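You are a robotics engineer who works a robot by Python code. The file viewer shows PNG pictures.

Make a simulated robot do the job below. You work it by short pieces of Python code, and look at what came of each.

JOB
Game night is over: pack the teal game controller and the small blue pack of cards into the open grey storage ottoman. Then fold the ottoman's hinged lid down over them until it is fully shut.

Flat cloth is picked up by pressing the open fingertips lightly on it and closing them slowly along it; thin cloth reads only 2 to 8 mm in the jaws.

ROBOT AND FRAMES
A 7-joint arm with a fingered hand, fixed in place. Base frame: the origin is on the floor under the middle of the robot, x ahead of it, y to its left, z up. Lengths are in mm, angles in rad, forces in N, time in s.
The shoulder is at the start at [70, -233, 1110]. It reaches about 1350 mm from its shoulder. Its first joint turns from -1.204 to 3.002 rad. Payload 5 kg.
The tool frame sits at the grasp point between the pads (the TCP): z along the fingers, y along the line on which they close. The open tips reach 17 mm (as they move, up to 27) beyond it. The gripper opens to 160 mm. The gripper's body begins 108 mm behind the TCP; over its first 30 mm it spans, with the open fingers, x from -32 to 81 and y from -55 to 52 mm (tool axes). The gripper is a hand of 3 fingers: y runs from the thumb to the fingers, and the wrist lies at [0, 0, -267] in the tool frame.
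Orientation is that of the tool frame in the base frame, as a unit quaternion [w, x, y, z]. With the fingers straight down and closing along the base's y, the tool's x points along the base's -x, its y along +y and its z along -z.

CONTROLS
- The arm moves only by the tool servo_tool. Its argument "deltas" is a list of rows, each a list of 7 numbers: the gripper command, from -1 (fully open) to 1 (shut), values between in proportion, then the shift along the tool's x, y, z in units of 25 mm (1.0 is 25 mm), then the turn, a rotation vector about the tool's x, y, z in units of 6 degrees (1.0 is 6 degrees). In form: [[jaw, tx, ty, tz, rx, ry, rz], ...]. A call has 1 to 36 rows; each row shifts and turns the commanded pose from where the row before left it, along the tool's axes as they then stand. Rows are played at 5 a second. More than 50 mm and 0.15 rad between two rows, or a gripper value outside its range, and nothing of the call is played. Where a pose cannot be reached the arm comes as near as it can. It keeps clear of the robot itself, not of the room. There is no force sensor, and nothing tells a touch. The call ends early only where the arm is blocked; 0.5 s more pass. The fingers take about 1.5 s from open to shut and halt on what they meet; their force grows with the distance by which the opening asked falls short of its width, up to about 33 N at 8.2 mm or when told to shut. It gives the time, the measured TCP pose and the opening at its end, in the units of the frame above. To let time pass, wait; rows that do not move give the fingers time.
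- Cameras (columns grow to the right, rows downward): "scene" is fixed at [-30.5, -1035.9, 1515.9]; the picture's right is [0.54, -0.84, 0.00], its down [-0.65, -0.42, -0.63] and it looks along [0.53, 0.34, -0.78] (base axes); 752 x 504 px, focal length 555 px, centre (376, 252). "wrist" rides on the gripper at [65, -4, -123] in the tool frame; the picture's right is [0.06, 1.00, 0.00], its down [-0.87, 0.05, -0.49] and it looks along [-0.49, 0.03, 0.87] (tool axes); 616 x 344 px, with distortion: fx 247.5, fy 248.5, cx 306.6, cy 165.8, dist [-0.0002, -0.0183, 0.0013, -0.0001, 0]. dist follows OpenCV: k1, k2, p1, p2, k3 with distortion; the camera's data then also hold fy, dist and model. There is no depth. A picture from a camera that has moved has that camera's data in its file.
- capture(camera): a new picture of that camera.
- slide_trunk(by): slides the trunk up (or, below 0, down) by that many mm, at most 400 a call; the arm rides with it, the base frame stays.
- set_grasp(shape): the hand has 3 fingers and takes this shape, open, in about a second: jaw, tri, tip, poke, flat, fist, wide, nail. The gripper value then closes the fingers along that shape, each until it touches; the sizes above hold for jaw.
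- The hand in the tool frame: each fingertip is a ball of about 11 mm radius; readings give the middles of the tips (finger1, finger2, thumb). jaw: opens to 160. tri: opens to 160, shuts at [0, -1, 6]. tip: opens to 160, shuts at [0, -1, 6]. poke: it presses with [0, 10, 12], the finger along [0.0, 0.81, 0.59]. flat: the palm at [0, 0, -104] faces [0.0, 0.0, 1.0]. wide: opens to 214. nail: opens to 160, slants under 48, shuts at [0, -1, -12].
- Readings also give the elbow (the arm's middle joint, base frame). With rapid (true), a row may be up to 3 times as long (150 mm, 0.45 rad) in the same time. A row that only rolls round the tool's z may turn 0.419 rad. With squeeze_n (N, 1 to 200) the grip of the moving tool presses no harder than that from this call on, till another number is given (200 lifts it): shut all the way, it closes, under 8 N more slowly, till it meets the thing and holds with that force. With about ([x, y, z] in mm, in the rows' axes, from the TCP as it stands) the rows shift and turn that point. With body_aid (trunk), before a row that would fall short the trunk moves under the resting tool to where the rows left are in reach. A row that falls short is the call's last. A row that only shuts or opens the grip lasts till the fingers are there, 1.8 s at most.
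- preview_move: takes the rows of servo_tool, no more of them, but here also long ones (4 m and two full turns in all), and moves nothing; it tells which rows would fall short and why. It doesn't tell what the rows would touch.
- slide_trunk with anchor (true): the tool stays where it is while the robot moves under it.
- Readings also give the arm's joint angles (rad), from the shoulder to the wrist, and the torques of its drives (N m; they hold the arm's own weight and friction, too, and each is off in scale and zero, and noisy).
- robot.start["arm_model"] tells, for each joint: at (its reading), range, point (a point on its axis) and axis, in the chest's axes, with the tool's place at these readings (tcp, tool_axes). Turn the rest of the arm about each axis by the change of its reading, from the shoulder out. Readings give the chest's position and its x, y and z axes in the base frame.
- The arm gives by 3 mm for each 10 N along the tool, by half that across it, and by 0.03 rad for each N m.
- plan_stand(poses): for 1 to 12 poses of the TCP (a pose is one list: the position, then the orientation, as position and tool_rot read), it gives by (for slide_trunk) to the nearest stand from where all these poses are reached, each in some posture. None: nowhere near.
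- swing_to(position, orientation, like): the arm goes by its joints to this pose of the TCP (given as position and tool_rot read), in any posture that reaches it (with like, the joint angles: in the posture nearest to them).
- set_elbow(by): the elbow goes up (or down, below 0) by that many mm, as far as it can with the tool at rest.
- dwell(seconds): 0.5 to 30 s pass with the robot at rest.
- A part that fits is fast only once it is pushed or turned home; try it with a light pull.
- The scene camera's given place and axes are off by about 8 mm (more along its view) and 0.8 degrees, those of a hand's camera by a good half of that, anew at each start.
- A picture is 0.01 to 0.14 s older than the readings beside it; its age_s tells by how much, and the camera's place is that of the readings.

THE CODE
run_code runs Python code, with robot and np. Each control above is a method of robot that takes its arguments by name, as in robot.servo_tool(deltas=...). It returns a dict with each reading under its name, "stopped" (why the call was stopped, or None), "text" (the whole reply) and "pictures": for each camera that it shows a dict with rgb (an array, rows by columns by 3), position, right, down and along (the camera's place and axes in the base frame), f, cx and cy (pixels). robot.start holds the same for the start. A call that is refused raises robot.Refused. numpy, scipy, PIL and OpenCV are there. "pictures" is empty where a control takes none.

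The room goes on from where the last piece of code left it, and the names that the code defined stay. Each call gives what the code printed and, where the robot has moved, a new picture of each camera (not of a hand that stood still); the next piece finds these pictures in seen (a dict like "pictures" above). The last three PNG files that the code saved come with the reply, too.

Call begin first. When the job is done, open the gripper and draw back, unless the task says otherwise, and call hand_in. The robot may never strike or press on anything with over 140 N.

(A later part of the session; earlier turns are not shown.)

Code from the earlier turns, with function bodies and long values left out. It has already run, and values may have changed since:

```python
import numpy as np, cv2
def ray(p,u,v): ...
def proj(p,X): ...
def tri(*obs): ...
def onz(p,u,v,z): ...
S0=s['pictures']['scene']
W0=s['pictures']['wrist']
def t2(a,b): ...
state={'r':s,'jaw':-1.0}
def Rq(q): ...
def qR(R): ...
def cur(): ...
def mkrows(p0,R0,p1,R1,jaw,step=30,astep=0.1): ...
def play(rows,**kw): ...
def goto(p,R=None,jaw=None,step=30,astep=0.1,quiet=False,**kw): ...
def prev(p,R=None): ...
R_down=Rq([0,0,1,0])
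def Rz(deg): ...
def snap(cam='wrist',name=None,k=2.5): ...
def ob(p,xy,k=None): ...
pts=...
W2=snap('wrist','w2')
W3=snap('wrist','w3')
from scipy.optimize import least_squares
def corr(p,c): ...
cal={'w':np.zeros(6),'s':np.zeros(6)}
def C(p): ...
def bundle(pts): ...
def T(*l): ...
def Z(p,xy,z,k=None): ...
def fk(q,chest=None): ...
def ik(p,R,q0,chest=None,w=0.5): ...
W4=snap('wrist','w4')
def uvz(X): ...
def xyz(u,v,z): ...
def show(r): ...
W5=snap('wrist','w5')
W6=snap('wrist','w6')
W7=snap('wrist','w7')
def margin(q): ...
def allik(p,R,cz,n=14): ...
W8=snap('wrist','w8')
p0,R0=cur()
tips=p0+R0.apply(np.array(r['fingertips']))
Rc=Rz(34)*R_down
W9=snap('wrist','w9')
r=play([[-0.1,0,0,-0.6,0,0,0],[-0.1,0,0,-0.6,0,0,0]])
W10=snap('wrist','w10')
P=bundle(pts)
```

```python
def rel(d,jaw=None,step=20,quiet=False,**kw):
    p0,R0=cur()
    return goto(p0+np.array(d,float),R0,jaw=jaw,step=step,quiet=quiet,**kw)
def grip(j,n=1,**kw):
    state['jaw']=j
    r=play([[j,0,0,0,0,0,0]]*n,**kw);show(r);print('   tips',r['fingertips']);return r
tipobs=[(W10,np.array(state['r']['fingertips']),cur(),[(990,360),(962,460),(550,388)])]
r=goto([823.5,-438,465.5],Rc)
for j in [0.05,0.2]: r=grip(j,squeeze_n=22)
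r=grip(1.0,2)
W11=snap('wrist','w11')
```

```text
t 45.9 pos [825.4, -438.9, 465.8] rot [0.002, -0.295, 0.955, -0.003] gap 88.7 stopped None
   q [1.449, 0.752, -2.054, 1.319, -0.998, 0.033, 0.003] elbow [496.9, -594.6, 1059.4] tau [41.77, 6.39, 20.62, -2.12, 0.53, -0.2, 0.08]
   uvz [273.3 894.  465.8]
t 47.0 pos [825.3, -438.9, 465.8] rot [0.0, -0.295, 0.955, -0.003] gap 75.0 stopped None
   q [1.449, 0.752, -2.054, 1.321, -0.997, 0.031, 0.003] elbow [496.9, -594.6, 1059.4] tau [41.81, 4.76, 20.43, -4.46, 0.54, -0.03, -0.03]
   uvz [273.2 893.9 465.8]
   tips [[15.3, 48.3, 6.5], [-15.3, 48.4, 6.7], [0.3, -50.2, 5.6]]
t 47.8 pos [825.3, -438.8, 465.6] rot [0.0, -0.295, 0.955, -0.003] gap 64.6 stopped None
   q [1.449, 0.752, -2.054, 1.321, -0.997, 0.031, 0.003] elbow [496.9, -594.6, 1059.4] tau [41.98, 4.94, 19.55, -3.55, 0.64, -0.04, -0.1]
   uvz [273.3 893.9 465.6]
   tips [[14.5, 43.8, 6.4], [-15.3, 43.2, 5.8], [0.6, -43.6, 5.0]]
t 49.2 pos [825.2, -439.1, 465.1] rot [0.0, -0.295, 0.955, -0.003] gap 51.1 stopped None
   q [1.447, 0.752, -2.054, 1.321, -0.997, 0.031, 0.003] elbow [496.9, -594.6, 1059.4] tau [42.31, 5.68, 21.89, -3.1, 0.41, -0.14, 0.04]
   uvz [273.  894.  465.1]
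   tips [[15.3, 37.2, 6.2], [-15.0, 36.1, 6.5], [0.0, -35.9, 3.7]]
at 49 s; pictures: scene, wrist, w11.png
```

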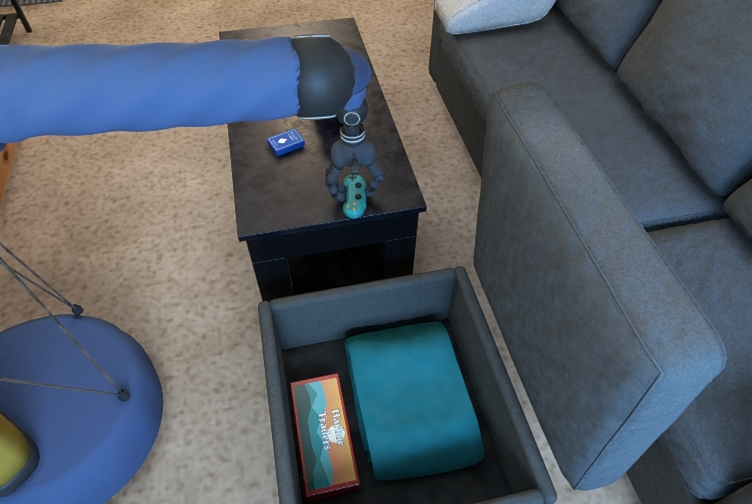

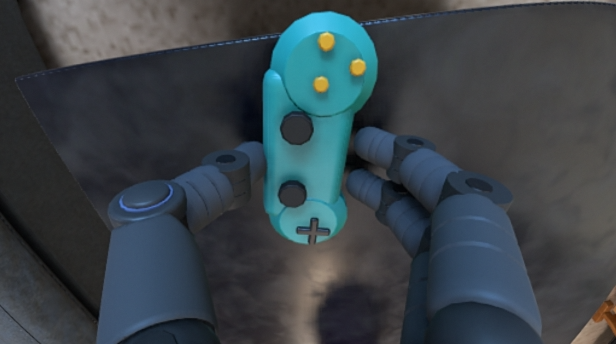

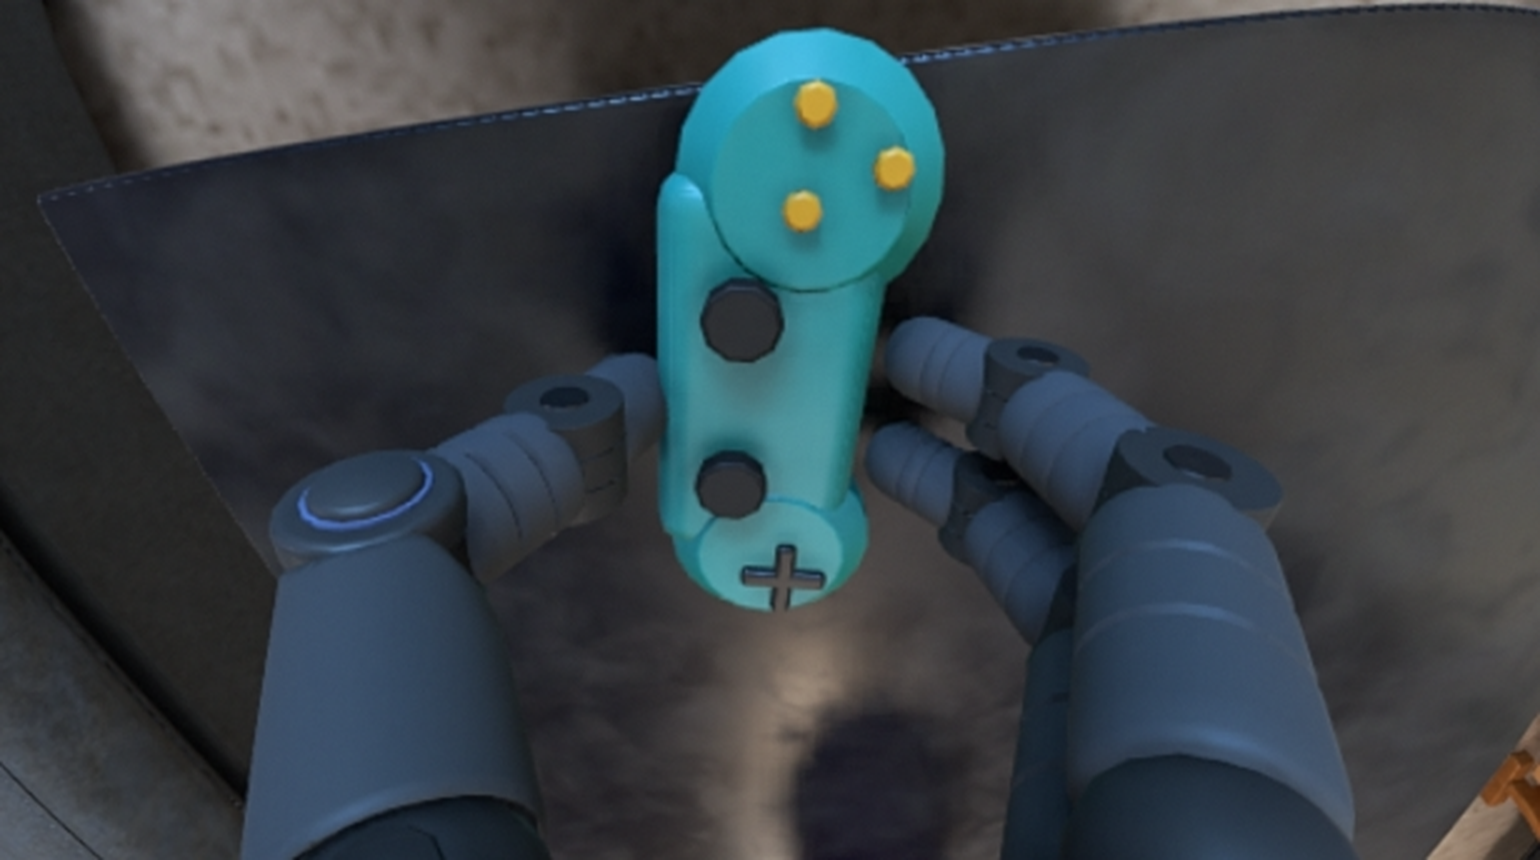

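```python
r=rel([0,0,20],step=6);print(r['fingertips'])
r=rel([0,0,50],step=15);print(r['fingertips'])
def bundle(pts):
    names=list(pts)
    X0=np.array([tri(*[ob(*o) for o in pts[n]])[0] for n in names])
    def res(x):
        cw,cs=x[:6],x[6:12];X=x[12:].reshape(-1,3)
        out=[cw[:3]/0.008,cw[3:]/15,cs[:3]/0.012,cs[3:]/15]
        for n,Pp in zip(names,X):
            for o in pts[n]:
                p,u,v=ob(*o);q=corr(p,cw if 'dist' in p else cs)
                out.append((proj(q,Pp)[0]-[u,v])/0.7)
            if n.startswith('table'): out.append([(Pp[2]-445)/2])
        for p,tp,(p0,R0),xy in tipobs:
            out.append(((proj(corr(p,cw),p0+R0.apply(tp))-((np.array(xy)+.5)/2.5-.5))/2).ravel())
        return np.concatenate(out)
    sol=least_squares(res,np.r_[np.zeros(12),X0.ravel()],loss='soft_l1',x_scale='jac')
    cal['w']=sol.x[:6];cal['s']=sol.x[6:12]
    print('w',np.rad2deg(sol.x[:3]).round(2).tolist(),sol.x[3:6],'s',np.rad2deg(sol.x[6:9]).round(2).tolist(),sol.x[9:12],'rms',np.sqrt(np.mean(sol.fun**2)),sol.fun[-6:]*2)
    return dict(zip(names,sol.x[12:].reshape(-1,3)))
P=bundle(pts)
for n in P: print(n,P[n],'uvz',uvz(P[n]))
for n,l in {'bl near-left':[(S0,(750,945)),(W5,(764,108)),(W6,(660,182)),(W7,(640,154))],'bl far-left':[(S0,(692,682)),(W0,(823,205)),(W4,(722,186)),(W5,(749,418)),(W6,(959,200)),(W7,(922,168))],'bl near-right':[(S0,(968,915)),(W0,(533,130)),(W5,(515,82)),(W6,(658,372)),(W7,(642,340))]}.items():
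    X,e=T(*l);print(n,uvz(X),e)
```

```text
t 50.4 pos [824.5, -439.6, 486.2] rot [0.002, -0.295, 0.955, -0.004] gap 51.0 stopped None
   q [1.471, 0.77, -2.046, 1.351, -1.023, 0.028, 0.01] elbow [494.8, -601.0, 1074.3] tau [42.91, 3.68, 23.18, -3.94, 0.36, -0.08, -0.14]
   uvz [272.2 893.9 486.2]
[[15.3, 37.2, 6.2], [-15.0, 36.1, 6.5], [0.0, -35.9, 3.7]]
t 51.7 pos [826.0, -439.3, 536.1] rot [0.001, -0.295, 0.955, -0.003] gap 51.0 stopped None
   q [1.511, 0.794, -2.018, 1.391, -1.079, 0.028, 0.017] elbow [483.0, -608.9, 1099.5] tau [42.17, 3.95, 22.69, -4.01, 0.36, -0.19, 0.06]
   uvz [273.4 894.7 536.1]
[[15.3, 37.2, 6.2], [-15.0, 36.1, 6.5], [0.0, -35.9, 3.7]]
w [-0.69, 0.07, -0.32] [ -1.6  -5.9 -14.3] s [-0.39, 0.49, -0.03] [ 6.6  5.1 -6.2] rms 0.9290252218333163 [ 3.6 -2.   1.3 -0.9  2.4 -0.3]
table near-left [ 550.8 -266.5  441.6] uvz [201.1 577.9 441.6]
table near-right [ 900.2 -614.4  445.3] uvz [ 202.1 1070.9  445.3]
table far-right [1601.    90.8  444.9] uvz [1196.3 1067.9  444.9]
dpad [ 859.  -402.5  473. ] uvz [322.8 892.  473. ]
stick1 [ 841.3 -433.6  474.6] uvz [288.4 901.5 474.6]
stick2 [ 806.1 -457.   473.1] uvz [246.9 893.1 473.1]
diamond [ 888.5 -142.6  458.9] uvz [527.4 729.1 458.9]
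rim far-left [ 490.5 -351.8  282.4] uvz [ 98.  595.6 282.4]
rim far-right [ 891.7 -752.8  283.7] uvz [  98.2 1162.8  283.7]
box far-right [ 499.8 -591.6  117.1] uvz [-64.9 771.8 117.1]
lid seam top far [ 882.2 -746.3  861.6] uvz [  96.1 1151.6  861.6]
table far-left [1249.8  438.5  444.8] uvz [1193.8  573.6  444.8]
card c1 [ 868.3 -100.5  461.8] uvz [542.9 685.  461.8]
card c2 [ 950.4 -140.9  465.3] uvz [572.4 771.7 465.3]
horn [1089.7 -160.5  625.3] uvz [657.  884.  625.3]
box far-left [ 406.1 -502.5  123.9] uvz [-68.2 642.5 123.9]
box near-right [ 288.2 -804.1  124.9] uvz [-364.8  772.4  124.9]
box near-left [ 197.5 -713.6  123.5] uvz [-364.9  644.3  123.5]
floor far-left [ 491.8 -398.7   79. ] uvz [ 65.8 629.6  79. ]
floor far-right [ 851.1 -752.7   72.2] uvz [  69.6 1134.1   72.2]
floor near-right [  449.  -1141.2    94.8] uvz [-489.5 1124.4   94.8]
rim near-right [  448.9 -1197.6   281.8] uvz [-529.4 1164.2  281.8]
b1 [ 764.1 -471.5  472. ] uvz [206.9 873.7 472. ]
b2 [ 763.3 -452.6  472. ] uvz [219.7 859.7 472. ]
b3 [ 780.6 -461.2  470.8] uvz [225.8 878.1 470.8]
bl near-left [-353.5  813.1  133. ] [4.5, 7.1, 4.5, 1.2]
bl far-left [ 31.9 809.7 120.2] [2.8, 1.6, 1.9, 1.4, 3.2, 1.1]
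bl near-right [-363.3 1091.5  105.1] [0.7, 4.4, 1.6, 1.2, 4.9]
at 52 s; pictures: scene, wrist
```

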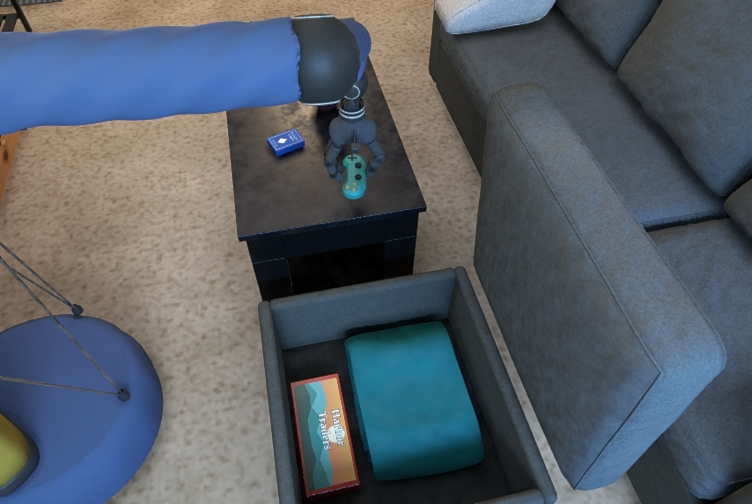

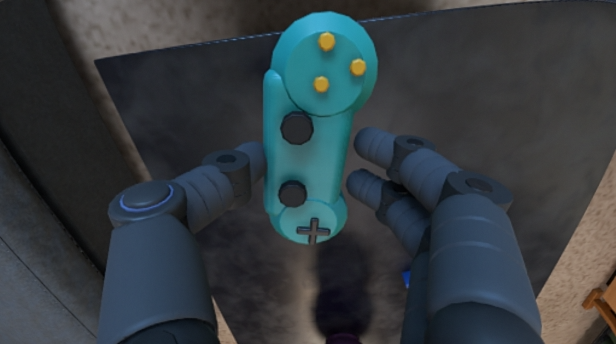

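```python
def jac(q):
    ch=np.array(state['r']['chest position']);p0,R0,_=fk(q,ch);J=np.zeros((3,7))
    for i in range(7):
        d=np.array(q,float);d[i]+=1e-4;J[:,i]=(fk(d,ch)[0]-p0)/1e-4/1000
    return J
def fz(r,r0,d=(0,0,1)):
    j=jac(r['joint angles']).T@np.array(d,float);dt=np.array(r['joint torques'])-np.array(r0['joint torques'])
    return -float(j@dt/(j@j))
R45=Rz(45)*R_down
print(prev(xyz(-110,920,540),R45))
r=goto(xyz(-110,920,540),R45,step=25)
W12=snap('wrist')
print(prev(xyz(-110,930,160),R45))
r=goto(xyz(-110,930,320),R45,step=25)
W13=snap('wrist','w13')
```

```text
every row is in reach
fingertips at the last pose, as now bent (base frame): [[536.0, -712.0, 534.0], [558.0, -692.0, 534.0], [598.0, -753.0, 536.0]]
t 55.3 pos [570.5, -730.7, 538.9] rot [0.0, -0.384, 0.923, 0.0] gap 50.8 stopped None
   q [1.607, 1.386, -2.138, 1.627, -1.04, -0.028, -0.553] elbow [207.4, -777.8, 1123.7] tau [21.95, -2.35, 22.8, -2.48, 0.44, -0.09, 0.02]
   uvz [-113.3  920.1  538.9]
every row is in reach
fingertips at the last pose, as now bent (base frame): [[545.0, -717.0, 154.0], [567.0, -697.0, 154.0], [607.0, -758.0, 156.0]]
t 57.7 pos [580.5, -734.8, 321.6] rot [-0.001, -0.382, 0.924, 0.0] gap 50.8 stopped None
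   q [1.208, 1.127, -2.157, 1.29, -0.648, 0.065, -0.539] elbow [312.5, -728.8, 1028.7] tau [26.06, 24.29, 15.98, -4.71, 0.48, -0.03, -0.15]
   uvz [-109.1  930.1  321.6]
at 58 s; pictures: scene, wrist, w13.png
```

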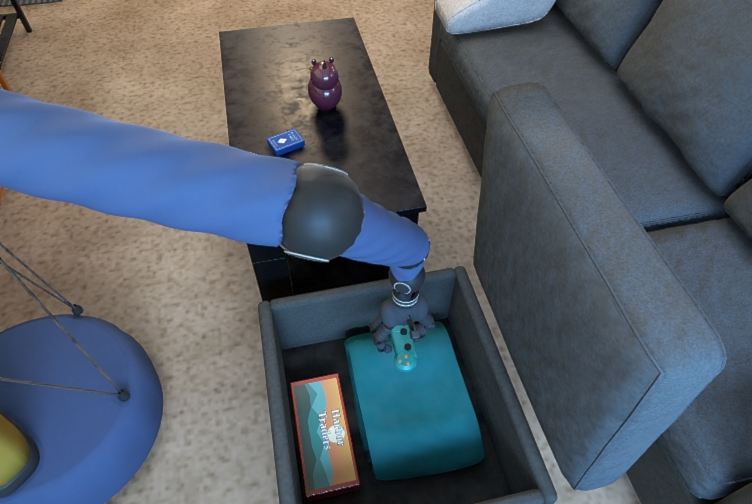

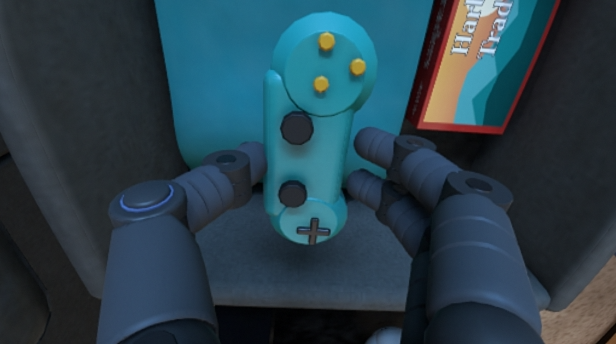

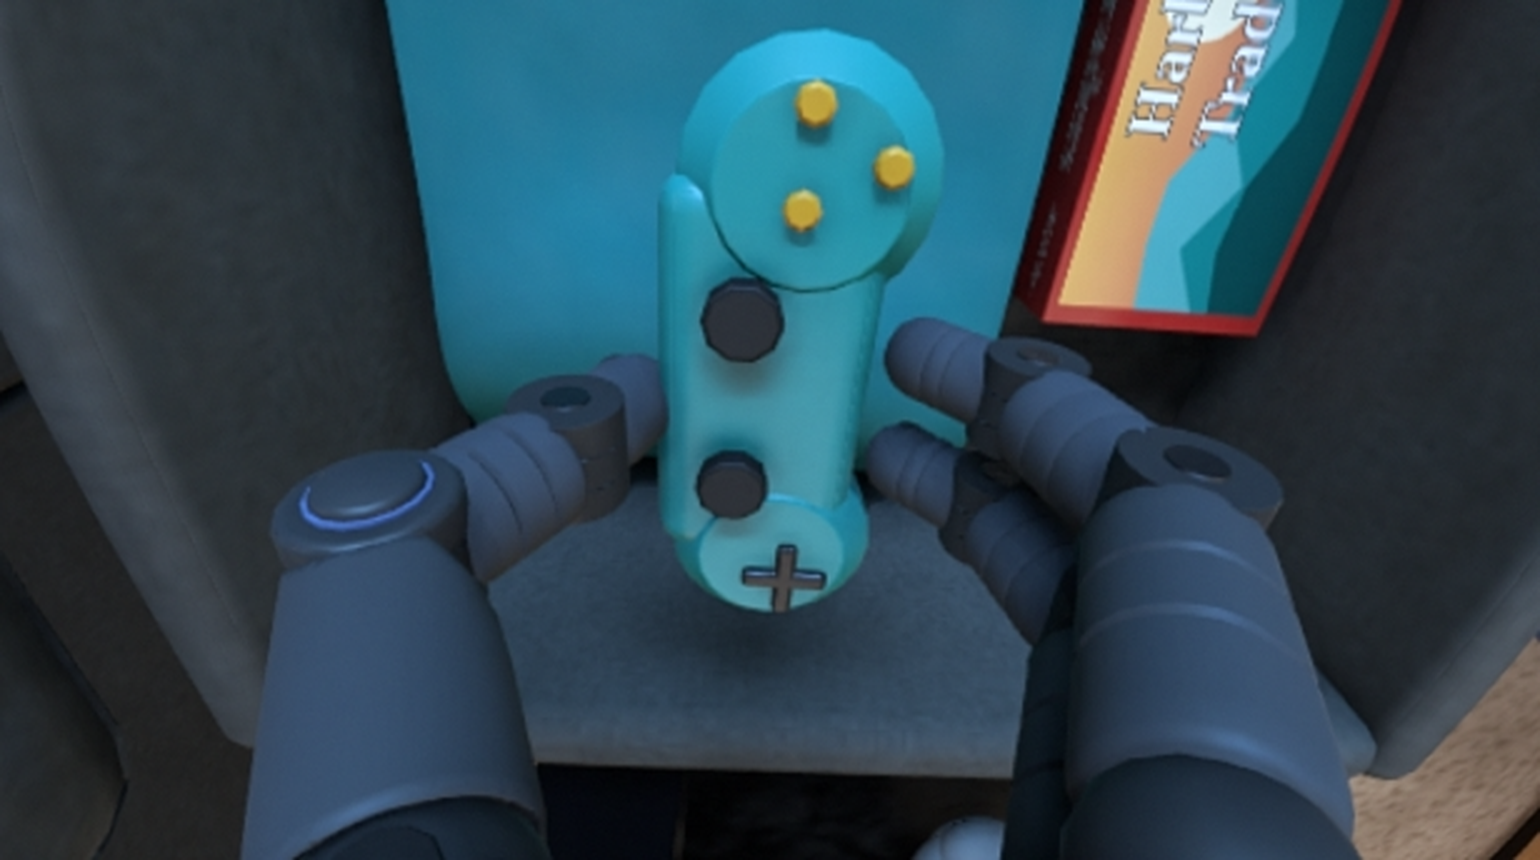

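```python
r=goto(xyz(-140,945,320),R45,step=15,quiet=True)
r=robot.slide_trunk(by=-90);state['r']=r;show(r)
def touch(zmin,step=4,thr=6,d=(0,0,-1)):
    d=np.array(d,float)
    r0=rel(d*step,quiet=True);hist=[r0];start=np.array(r0['position']);n=0
    while np.array(state['r']['position'])[2]>zmin and n<40:
        r=rel(d*step,quiet=True,step=step+1);n+=1
        f=np.mean([fz(r,h,-d) for h in hist[-3:]])
        lag=n*step-(np.array(r['position'])-start)@d
        print(r['position'],'F %.1f lag %.1f'%(f,lag),r['finger_gap'],r['joint torques'][:4])
        if f>thr or r['stopped']: print('contact');return True
        hist.append(r)
    return False
touch(130)
W14=snap('wrist','w14')
```

```text
t 60.9 pos [570.9, -766.2, 231.7] rot [-0.001, -0.382, 0.924, 0.0] gap 50.7 stopped None
   q [1.201, 1.141, -2.171, 1.246, -0.628, 0.106, -0.574] elbow [306.7, -730.9, 935.4] tau [26.15, 25.25, 14.52, -7.22, 0.42, -0.07, -0.07]
   uvz [-138.1  945.5  231.7]
[569.1, -765.6, 221.7] F 1.2 lag -0.8 50.7 [26.25, 27.1, 14.8, -7.46]
[570.0, -766.2, 218.9] F 1.8 lag 0.4 50.7 [26.16, 27.18, 13.79, -5.83]
[571.3, -766.8, 212.7] F -0.4 lag -1.8 50.7 [27.04, 27.63, 13.59, -6.55]
[569.4, -766.4, 207.9] F -2.3 lag -2.6 50.7 [27.79, 29.03, 13.32, -6.17]
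[569.2, -765.7, 206.4] F -0.3 lag -0.1 50.7 [27.24, 29.08, 12.26, -6.71]
[570.3, -767.2, 200.9] F -2.7 lag -1.6 50.7 [28.55, 30.16, 13.31, -6.24]
[571.0, -767.2, 198.7] F -0.8 lag 0.2 50.7 [27.21, 31.45, 13.74, -6.09]
[571.3, -766.4, 192.7] F 0.2 lag -1.8 50.7 [26.97, 30.11, 13.95, -7.36]
[570.3, -765.9, 190.5] F 5.7 lag 0.0 50.7 [25.08, 28.96, 11.31, -7.28]
[569.3, -767.0, 185.9] F 4.4 lag -0.6 50.8 [24.61, 29.16, 10.92, -6.83]
[570.3, -767.9, 184.2] F 4.1 lag 1.7 50.8 [24.71, 26.85, 10.59, -5.89]
[572.1, -768.8, 182.1] F 0.9 lag 3.6 50.8 [24.19, 28.74, 9.82, -7.67]
[571.0, -768.3, 178.4] F 4.2 lag 3.9 50.8 [22.76, 26.56, 9.15, -6.99]
[571.4, -766.9, 175.7] F 8.6 lag 5.2 50.6 [19.01, 27.78, 7.61, -3.5]
contact
at 70 s; pictures: scene, wrist, w14.png
```

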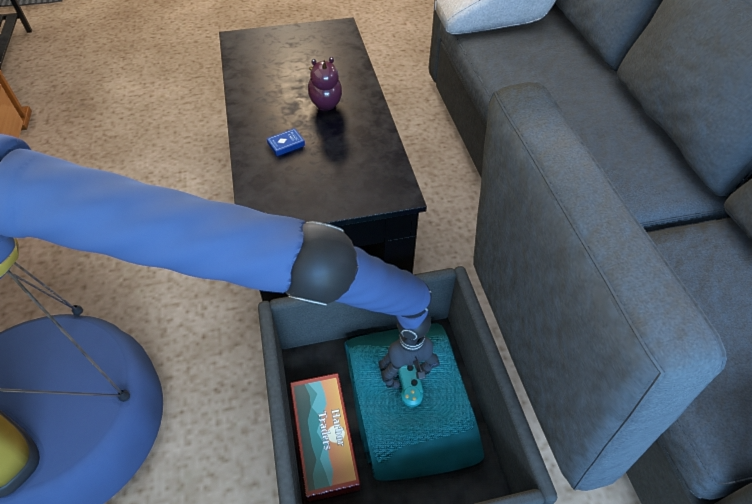

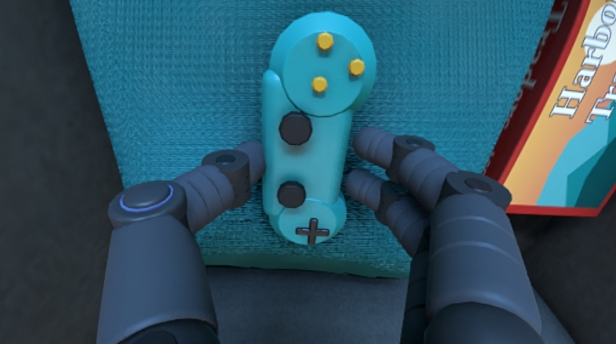

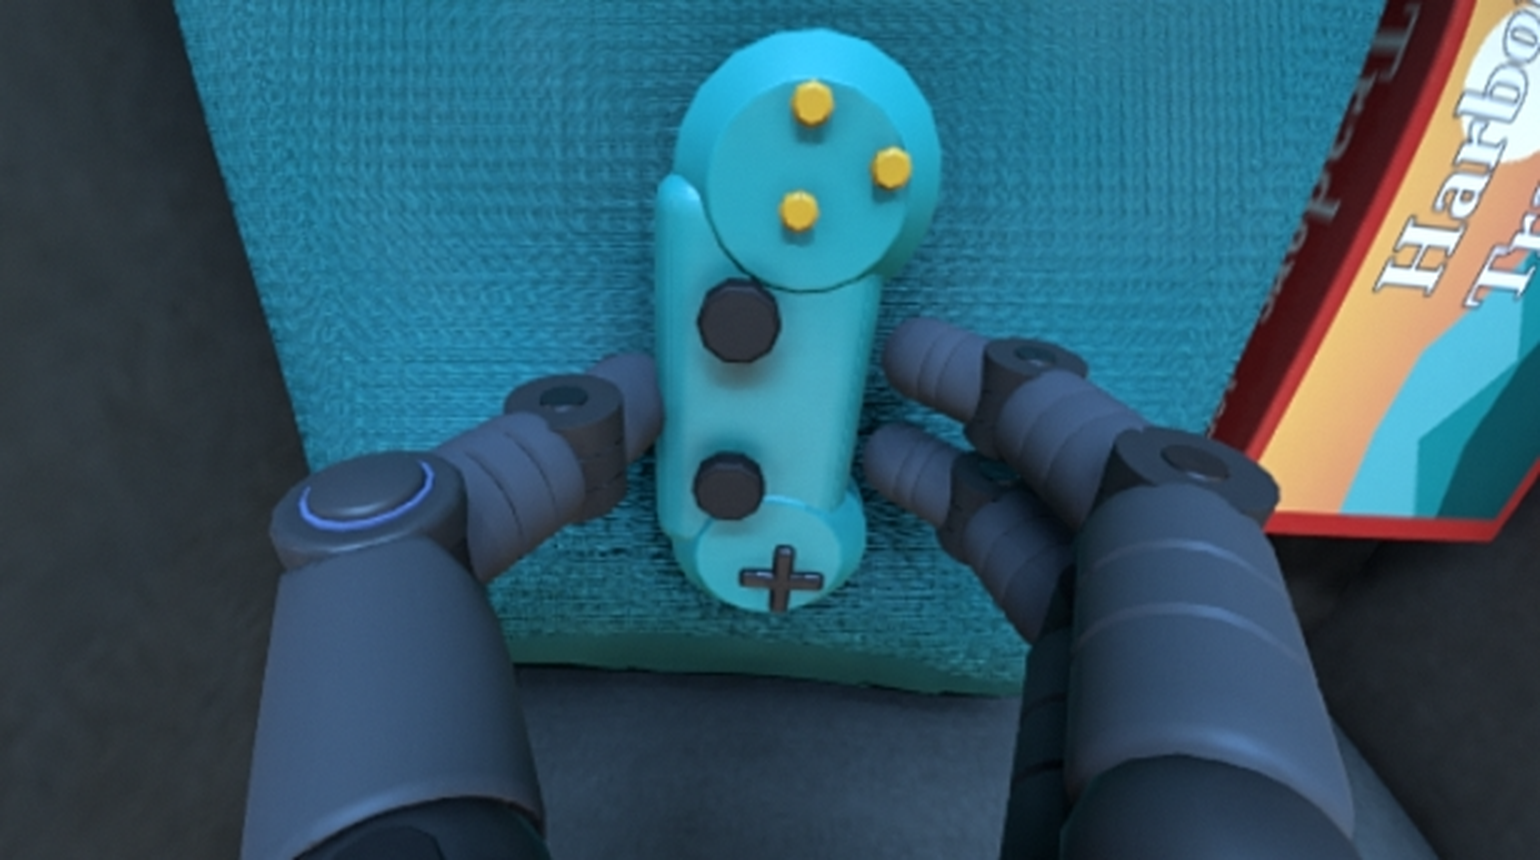

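```python
r=rel([0,0,13],step=7)
r=grip(0.2);r=grip(-0.1)
r=rel([0,0,40],step=10)
r=rel([0,0,130],step=25)
W15=snap('wrist','w15')
```

```text
t 70.6 pos [571.0, -766.9, 184.7] rot [-0.001, -0.383, 0.924, -0.001] gap 50.4 stopped None
   q [1.107, 1.077, -2.147, 1.145, -0.571, 0.138, -0.569] elbow [325.6, -710.6, 898.7] tau [25.01, 29.59, 10.75, -6.67, 0.29, -0.02, -0.09]
   uvz [-138.5  946.   184.7]
t 72.1 pos [570.8, -766.4, 184.4] rot [-0.002, -0.383, 0.924, 0.001] gap 64.7 stopped None
   q [1.107, 1.075, -2.147, 1.141, -0.572, 0.141, -0.569] elbow [323.5, -712.8, 897.8] tau [24.64, 29.54, 11.72, -6.75, 0.23, 0.19, 0.12]
   uvz [-138.3  945.5  184.4]
   tips [[15.0, 42.5, 6.3], [-15.2, 41.6, 6.8], [-0.4, -43.8, 5.7]]
t 73.2 pos [570.8, -766.2, 184.5] rot [-0.002, -0.383, 0.924, 0.002] gap 91.0 stopped None
   q [1.107, 1.075, -2.147, 1.14, -0.574, 0.143, -0.569] elbow [324.2, -711.8, 899.3] tau [24.77, 28.63, 10.66, -7.9, 0.55, -0.25, -0.1]
   uvz [-138.2  945.4  184.5]
   tips [[15.2, 57.1, 5.6], [-14.6, 57.0, 6.8], [0.0, -56.4, 5.4]]
t 74.4 pos [570.5, -764.8, 223.5] rot [-0.001, -0.383, 0.924, -0.001] gap 87.6 stopped None
   q [1.194, 1.133, -2.173, 1.237, -0.62, 0.108, -0.569] elbow [310.1, -726.1, 933.0] tau [26.04, 25.0, 13.72, -6.67, 0.46, -0.11, -0.05]
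   uvz [-137.4  944.2  223.5]
t 76.1 pos [570.3, -764.0, 352.5] rot [-0.002, -0.383, 0.924, 0.0] gap 87.6 stopped None
   q [1.442, 1.3, -2.171, 1.457, -0.845, 0.033, -0.604] elbow [241.9, -763.6, 998.1] tau [21.97, 9.29, 18.76, -4.74, 0.24, -0.09, 0.17]
   uvz [-137.   943.5  352.5]
at 76 s; pictures: scene, wrist, w15.png
```

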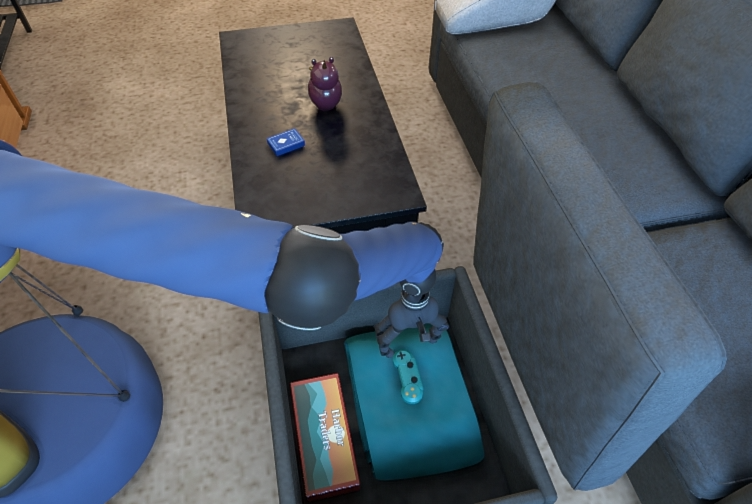

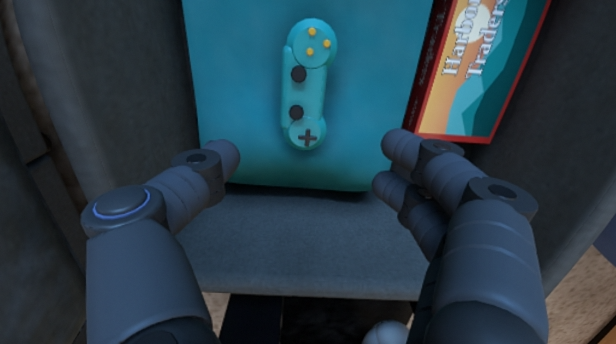

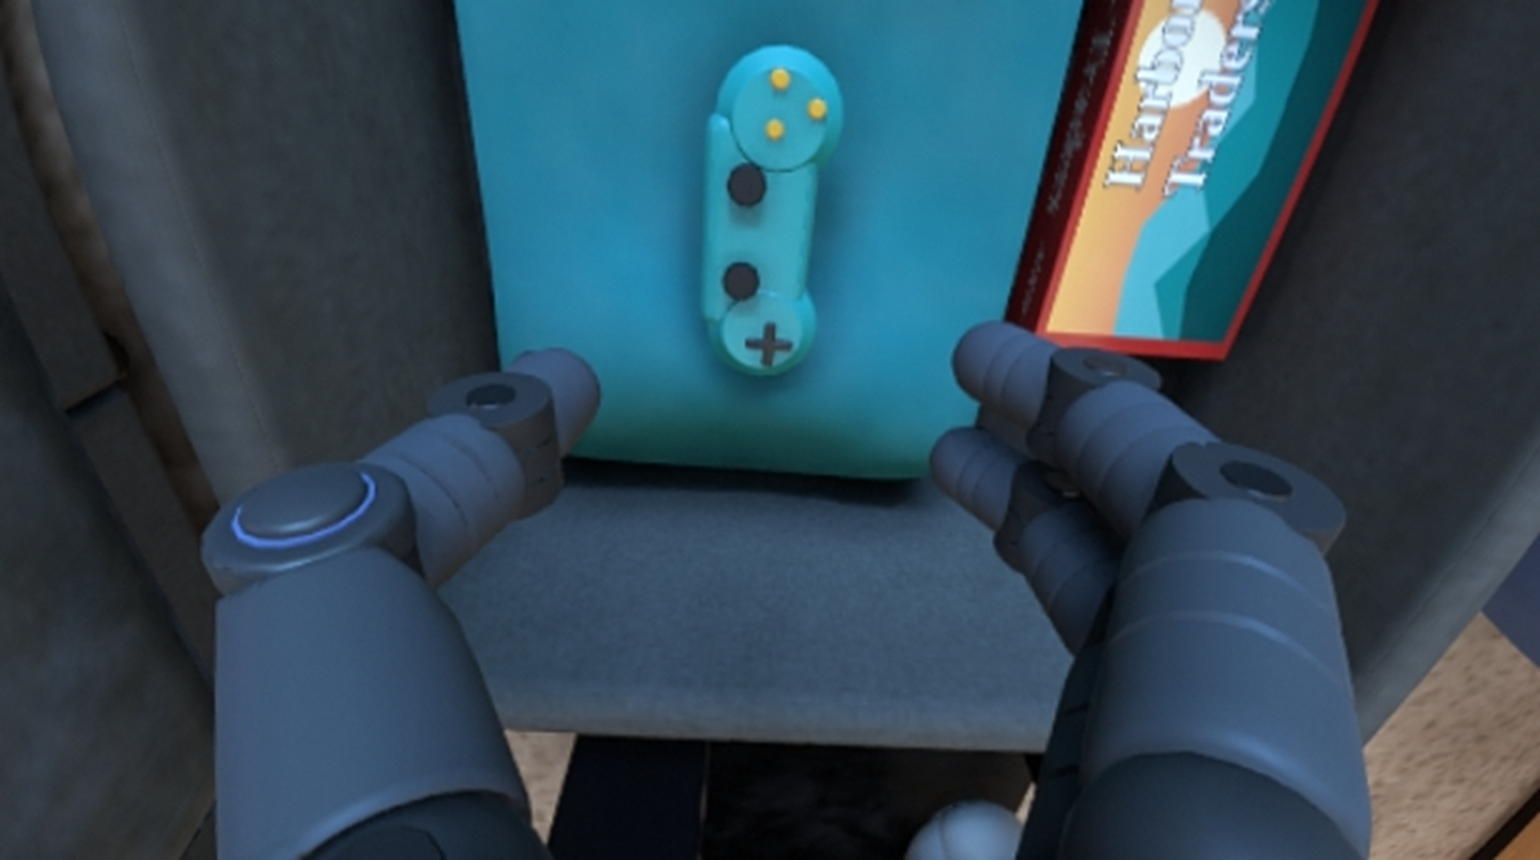

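```python
cs=np.array([Z(W3,c,464) for c in [(882,408),(771,459),(728,392),(844,336)]]);print(cs,cs.mean(0))
r=robot.slide_trunk(by=90);state['r']=r
r=goto(xyz(-110,900,600),R45,step=30)
Rk=Rz(-26)*R_down
print(prev([893,-150,580],Rk))
r=goto([893,-150,580],Rk,jaw=-0.3)
W16=snap('wrist','w16')
```

```text
[[ 866.5 -102.1  464. ]
 [ 949.4 -140.8  464. ]
 [ 921.  -199.4  464. ]
 [ 839.5 -159.9  464. ]] [ 894.1 -150.6  464. ]
t 79.3 pos [560.8, -713.4, 599.3] rot [0.001, -0.383, 0.924, 0.0] gap 87.6 stopped None
   q [1.656, 1.45, -2.037, 1.726, -1.19, -0.056, -0.522] elbow [170.9, -786.0, 1125.5] tau [18.03, -4.79, 23.24, -1.03, 0.29, -0.08, -0.02]
   uvz [-107.9  901.   599.3]
every row is in reach
fingertips at the last pose, as now bent (base frame): [[902.0, -96.0, 575.0], [929.0, -110.0, 575.0], [867.0, -202.0, 576.0]]
t 84.7 pos [890.8, -150.8, 581.8] rot [-0.003, 0.226, 0.974, 0.0] gap 102.2 stopped None
   q [1.487, 0.415, -1.854, 1.267, -1.248, 0.019, 1.319] elbow [595.5, -426.6, 1082.6] tau [49.7, 1.35, 24.45, -1.51, 0.51, -0.14, 0.05]
   uvz [523.3 736.5 581.8]
at 85 s; pictures: scene, wrist, w16.png
```

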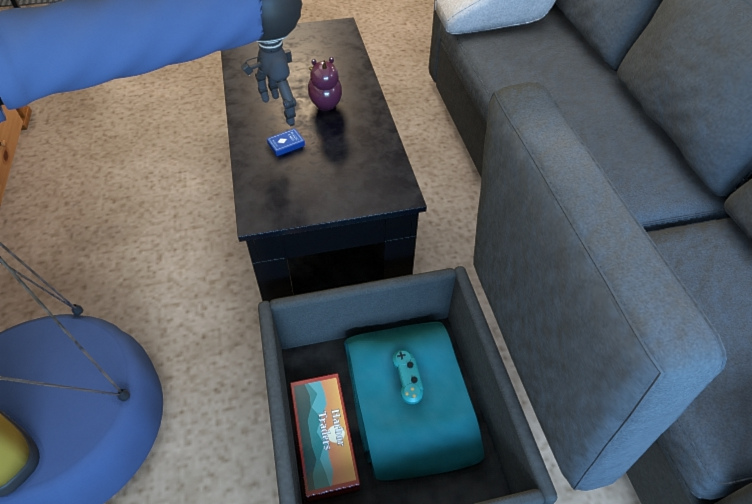

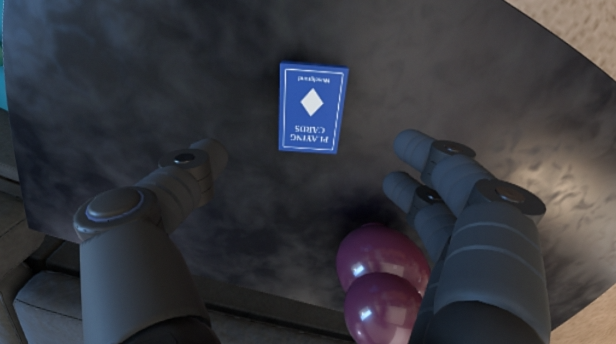

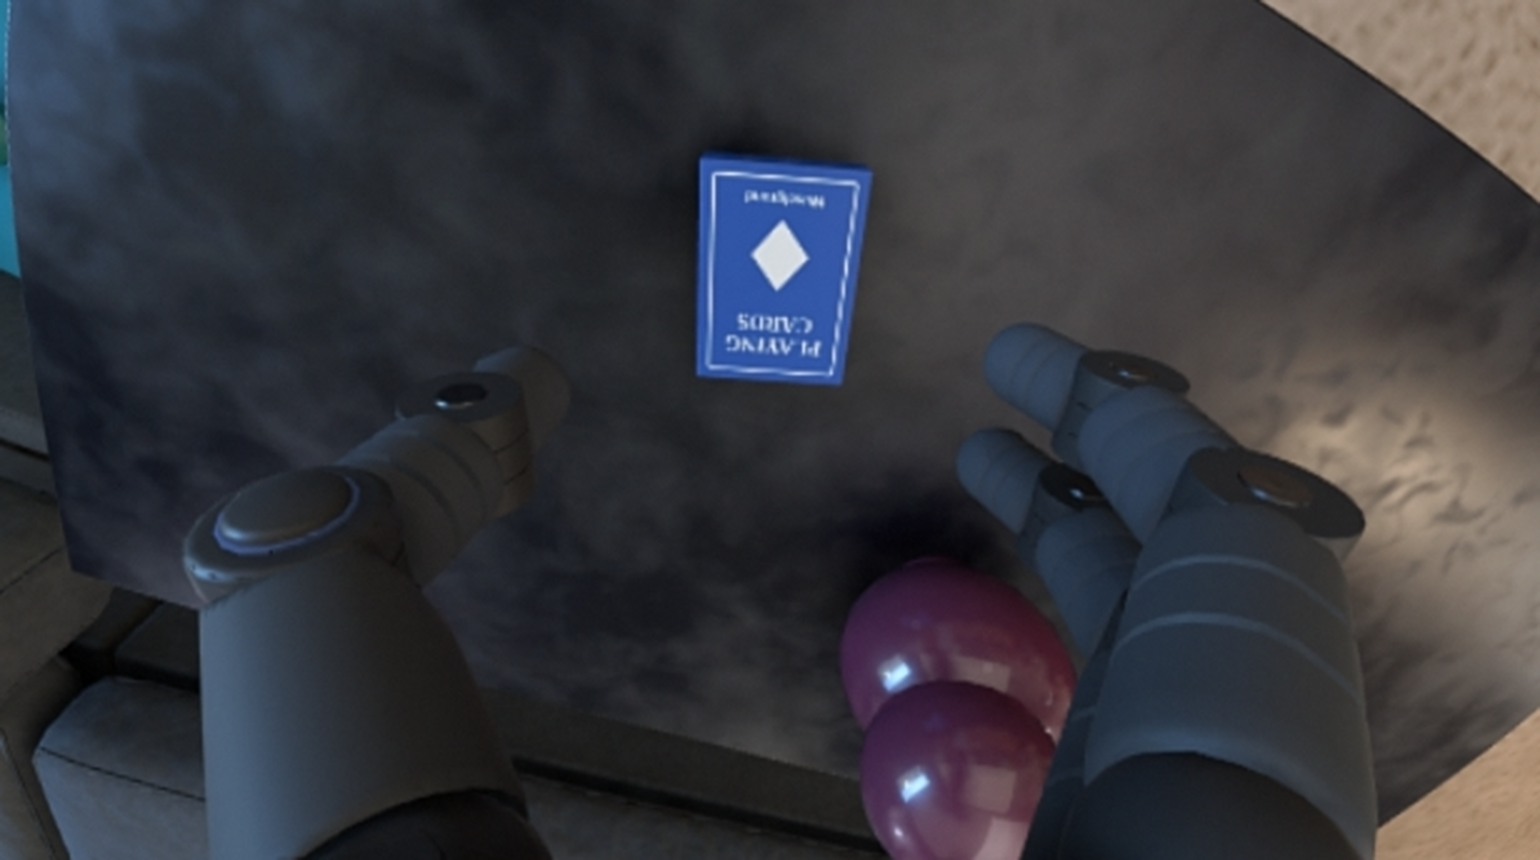

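```python
cs=np.array([Z(W16,c,464) for c in [(872,172),(843,385),(696,376),(700,160)]]);print(cs,cs.mean(0))
c=cs.mean(0);d=(cs[1]-cs[0])+(cs[2]-cs[3]);yaw=np.degrees(np.arctan2(d[1],d[0]));print(yaw)
Rk=Rz(yaw)*R_down
r=goto([c[0],c[1],500],Rk,jaw=-0.2,step=20)
r=goto([c[0],c[1],474],Rk,step=10)
touch(460,step=2,thr=4.5)
W17=snap('wrist','w17')
```

```text
[[ 869.3 -101.7  464. ]
 [ 950.7 -140.9  464. ]
 [ 921.7 -200.4  464. ]
 [ 840.8 -160.2  464. ]] [ 895.6 -150.8  464. ]
-26.070763160261706
t 86.3 pos [895.6, -152.0, 497.3] rot [0.001, 0.226, 0.974, 0.001] gap 95.0 stopped None
   q [1.407, 0.377, -1.892, 1.166, -1.159, -0.002, 1.271] elbow [595.7, -407.9, 1033.0] tau [49.72, 1.98, 21.73, -1.41, 0.52, -0.18, 0.03]
   uvz [525.8 740.8 497.3]
t 87.3 pos [898.1, -150.5, 474.8] rot [0.0, 0.225, 0.974, 0.0] gap 95.0 stopped None
   q [1.379, 0.36, -1.895, 1.126, -1.14, -0.005, 1.251] elbow [593.2, -395.7, 1018.3] tau [49.67, 2.65, 22.0, -2.52, 0.34, -0.06, 0.15]
   uvz [528.6 741.5 474.8]
[897.0, -149.2, 470.1] F -0.5 lag -0.3 95.0 [50.18, 1.43, 20.88, -2.13]
[898.4, -148.8, 467.6] F 0.1 lag -0.8 95.0 [49.83, 1.66, 20.92, -1.48]
[898.7, -150.6, 466.6] F 0.6 lag 0.2 95.0 [49.27, 1.51, 20.99, -2.43]
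[898.3, -151.8, 465.3] F 0.5 lag 0.9 95.0 [49.46, 1.91, 20.45, -1.84]
[897.1, -150.9, 463.8] F 0.6 lag 1.4 95.0 [49.36, 0.66, 19.64, -3.03]
[898.4, -151.7, 462.1] F 3.0 lag 1.7 95.0 [46.71, 1.61, 19.8, -1.97]
[898.3, -151.7, 462.6] F 4.6 lag 4.2 95.0 [44.45, 1.01, 18.9, -1.65]
contact
at 92 s; pictures: scene, wrist, w17.png
```

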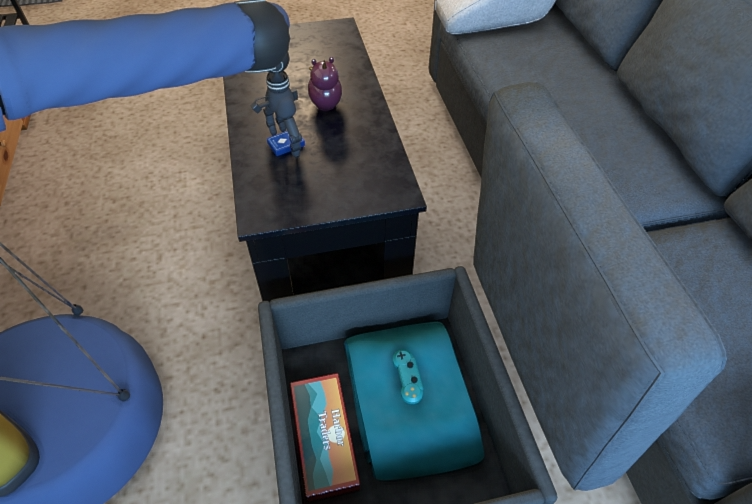

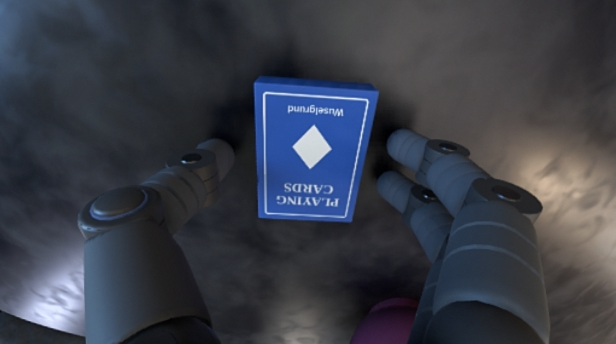

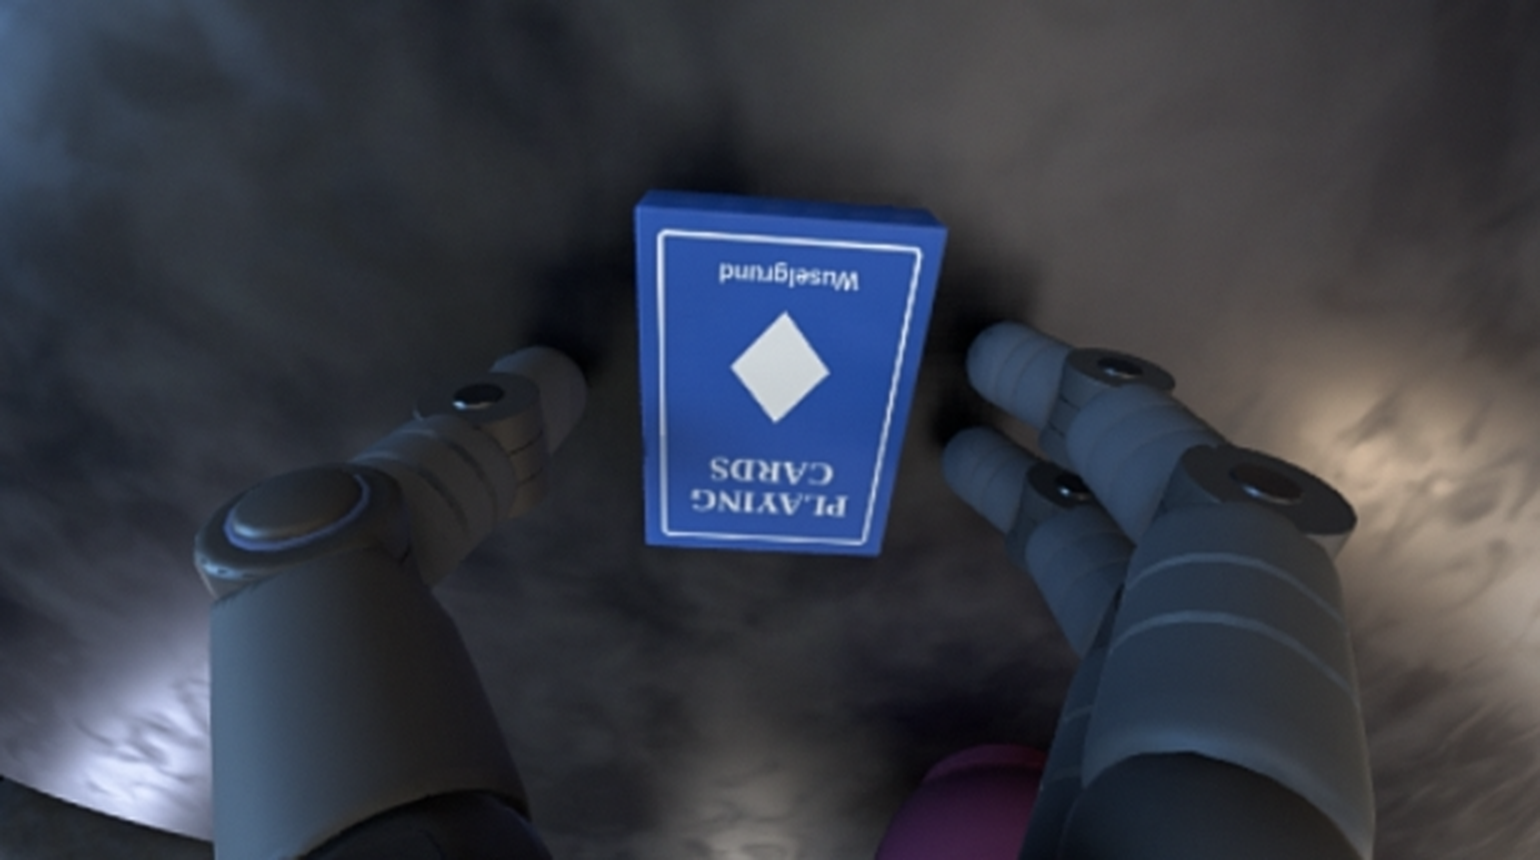

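```python
r=rel([0,0,4.5])
r=grip(0.05,squeeze_n=15);r=grip(1.0,2)
r=rel([0,0,20],step=6);print(r['fingertips'])
r=rel([0,0,60],step=15);print(r['fingertips'])
```

```text
t 92.3 pos [897.7, -150.0, 463.7] rot [0.001, 0.226, 0.974, 0.0] gap 97.3 stopped None
   q [1.367, 0.351, -1.908, 1.11, -1.119, -0.003, 1.246] elbow [599.1, -391.9, 1013.4] tau [49.06, 1.96, 19.4, -1.96, 0.4, -0.05, -0.03]
   uvz [528.7 740.8 463.7]
t 93.6 pos [897.7, -150.2, 463.9] rot [0.001, 0.226, 0.974, 0.0] gap 71.9 stopped None
   q [1.367, 0.351, -1.908, 1.108, -1.119, -0.003, 1.246] elbow [599.1, -391.9, 1013.4] tau [49.49, 2.27, 20.08, -1.37, 0.44, -0.15, -0.04]
   uvz [528.6 741.  463.9]
   tips [[15.8, 45.6, 5.5], [-15.0, 46.7, 6.0], [0.3, -46.9, 6.1]]
t 94.8 pos [897.7, -150.3, 463.7] rot [0.001, 0.226, 0.974, 0.0] gap 60.6 stopped None
   q [1.367, 0.351, -1.908, 1.108, -1.119, -0.003, 1.246] elbow [599.1, -391.9, 1013.4] tau [48.77, 1.24, 19.56, -3.3, 0.35, -0.07, 0.08]
   uvz [528.5 741.  463.7]
   tips [[14.9, 42.0, 5.6], [-15.1, 40.7, 6.4], [0.1, -42.4, 5.7]]
t 95.9 pos [898.3, -150.2, 483.9] rot [0.001, 0.226, 0.974, 0.0] gap 60.6 stopped None
   q [1.386, 0.363, -1.895, 1.136, -1.141, -0.005, 1.258] elbow [592.5, -399.2, 1026.1] tau [48.82, 1.0, 21.9, -3.05, 0.34, 0.05, 0.08]
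   uvz [529.  741.4 483.9]
[[15.1, 40.5, 5.7], [-15.1, 40.7, 6.4], [0.1, -42.4, 5.7]]
t 97.3 pos [896.5, -149.4, 544.5] rot [0.001, 0.226, 0.974, 0.0] gap 60.6 stopped None
   q [1.445, 0.394, -1.869, 1.215, -1.203, 0.002, 1.295] elbow [598.4, -417.0, 1062.2] tau [50.05, 1.33, 22.64, -2.96, 0.45, -0.05, 0.07]
   uvz [528.3 739.6 544.5]
[[15.1, 40.5, 5.7], [-15.1, 40.7, 6.4], [0.1, -42.4, 5.7]]
at 97 s; pictures: scene, wrist
```

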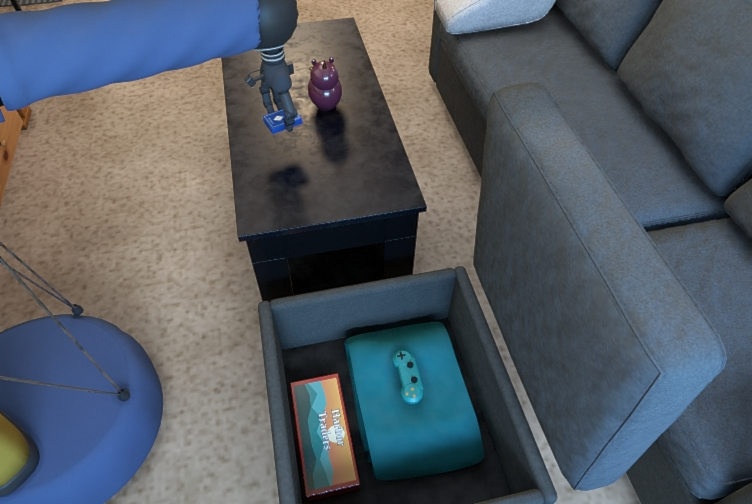

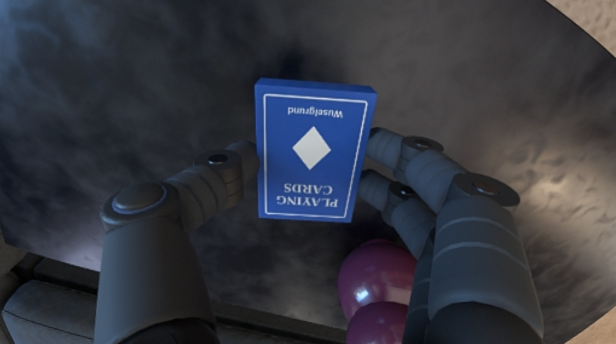

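```python
Rm45=Rz(-45)*R_down
print(prev(xyz(-270,895,545),Rm45))
r=goto(xyz(100,800,560),Rz(-35)*R_down,step=25)
r=goto(xyz(-270,895,480),Rm45,step=25)
r=robot.slide_trunk(by=-90);state['r']=r;show(r)
r=goto(xyz(-270,895,260),Rm45,step=25)
W18=snap('wrist','w18')
```

```text
every row is in reach
fingertips at the last pose, as now bent (base frame): [[462.0, -786.0, 539.0], [483.0, -807.0, 539.0], [414.0, -855.0, 540.0]]
t 101.4 pos [637.4, -497.3, 561.0] rot [-0.001, 0.299, 0.954, 0.001] gap 60.5 stopped None
   q [1.463, 1.152, -1.906, 1.833, -1.159, -0.155, 1.264] elbow [330.1, -731.1, 1099.2] tau [30.7, 7.16, 23.2, 0.87, 0.4, -0.01, 0.03]
   uvz [ 99.1 802.4 561. ]
t 105.0 pos [440.3, -822.8, 480.8] rot [0.001, 0.384, 0.923, 0.001] gap 60.5 stopped None
   q [1.286, 1.566, -1.946, 1.595, -0.906, -0.023, 0.813] elbow [102.2, -796.4, 1107.8] tau [12.95, 21.45, 20.0, -1.88, 0.46, -0.15, -0.05]
   uvz [-270.5  893.1  480.8]
t 106.7 pos [441.5, -823.5, 390.4] rot [0.002, 0.385, 0.923, 0.0] gap 60.5 stopped None
   q [1.276, 1.562, -1.941, 1.592, -0.901, -0.024, 0.815] elbow [103.4, -796.2, 1020.1] tau [12.81, 22.75, 21.57, -2.31, 0.4, 0.09, 0.02]
   uvz [-270.1  894.5  390.4]
t 108.5 pos [444.0, -823.3, 260.1] rot [-0.001, 0.381, 0.925, 0.001] gap 60.4 stopped None
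   q [1.171, 1.375, -2.128, 1.405, -0.62, 0.054, 0.866] elbow [193.2, -776.7, 969.6] tau [16.33, 30.09, 14.22, -3.9, 0.34, -0.02, 0.2]
   uvz [-268.2  896.1  260.1]
at 109 s; pictures: scene, wrist, w18.png
```

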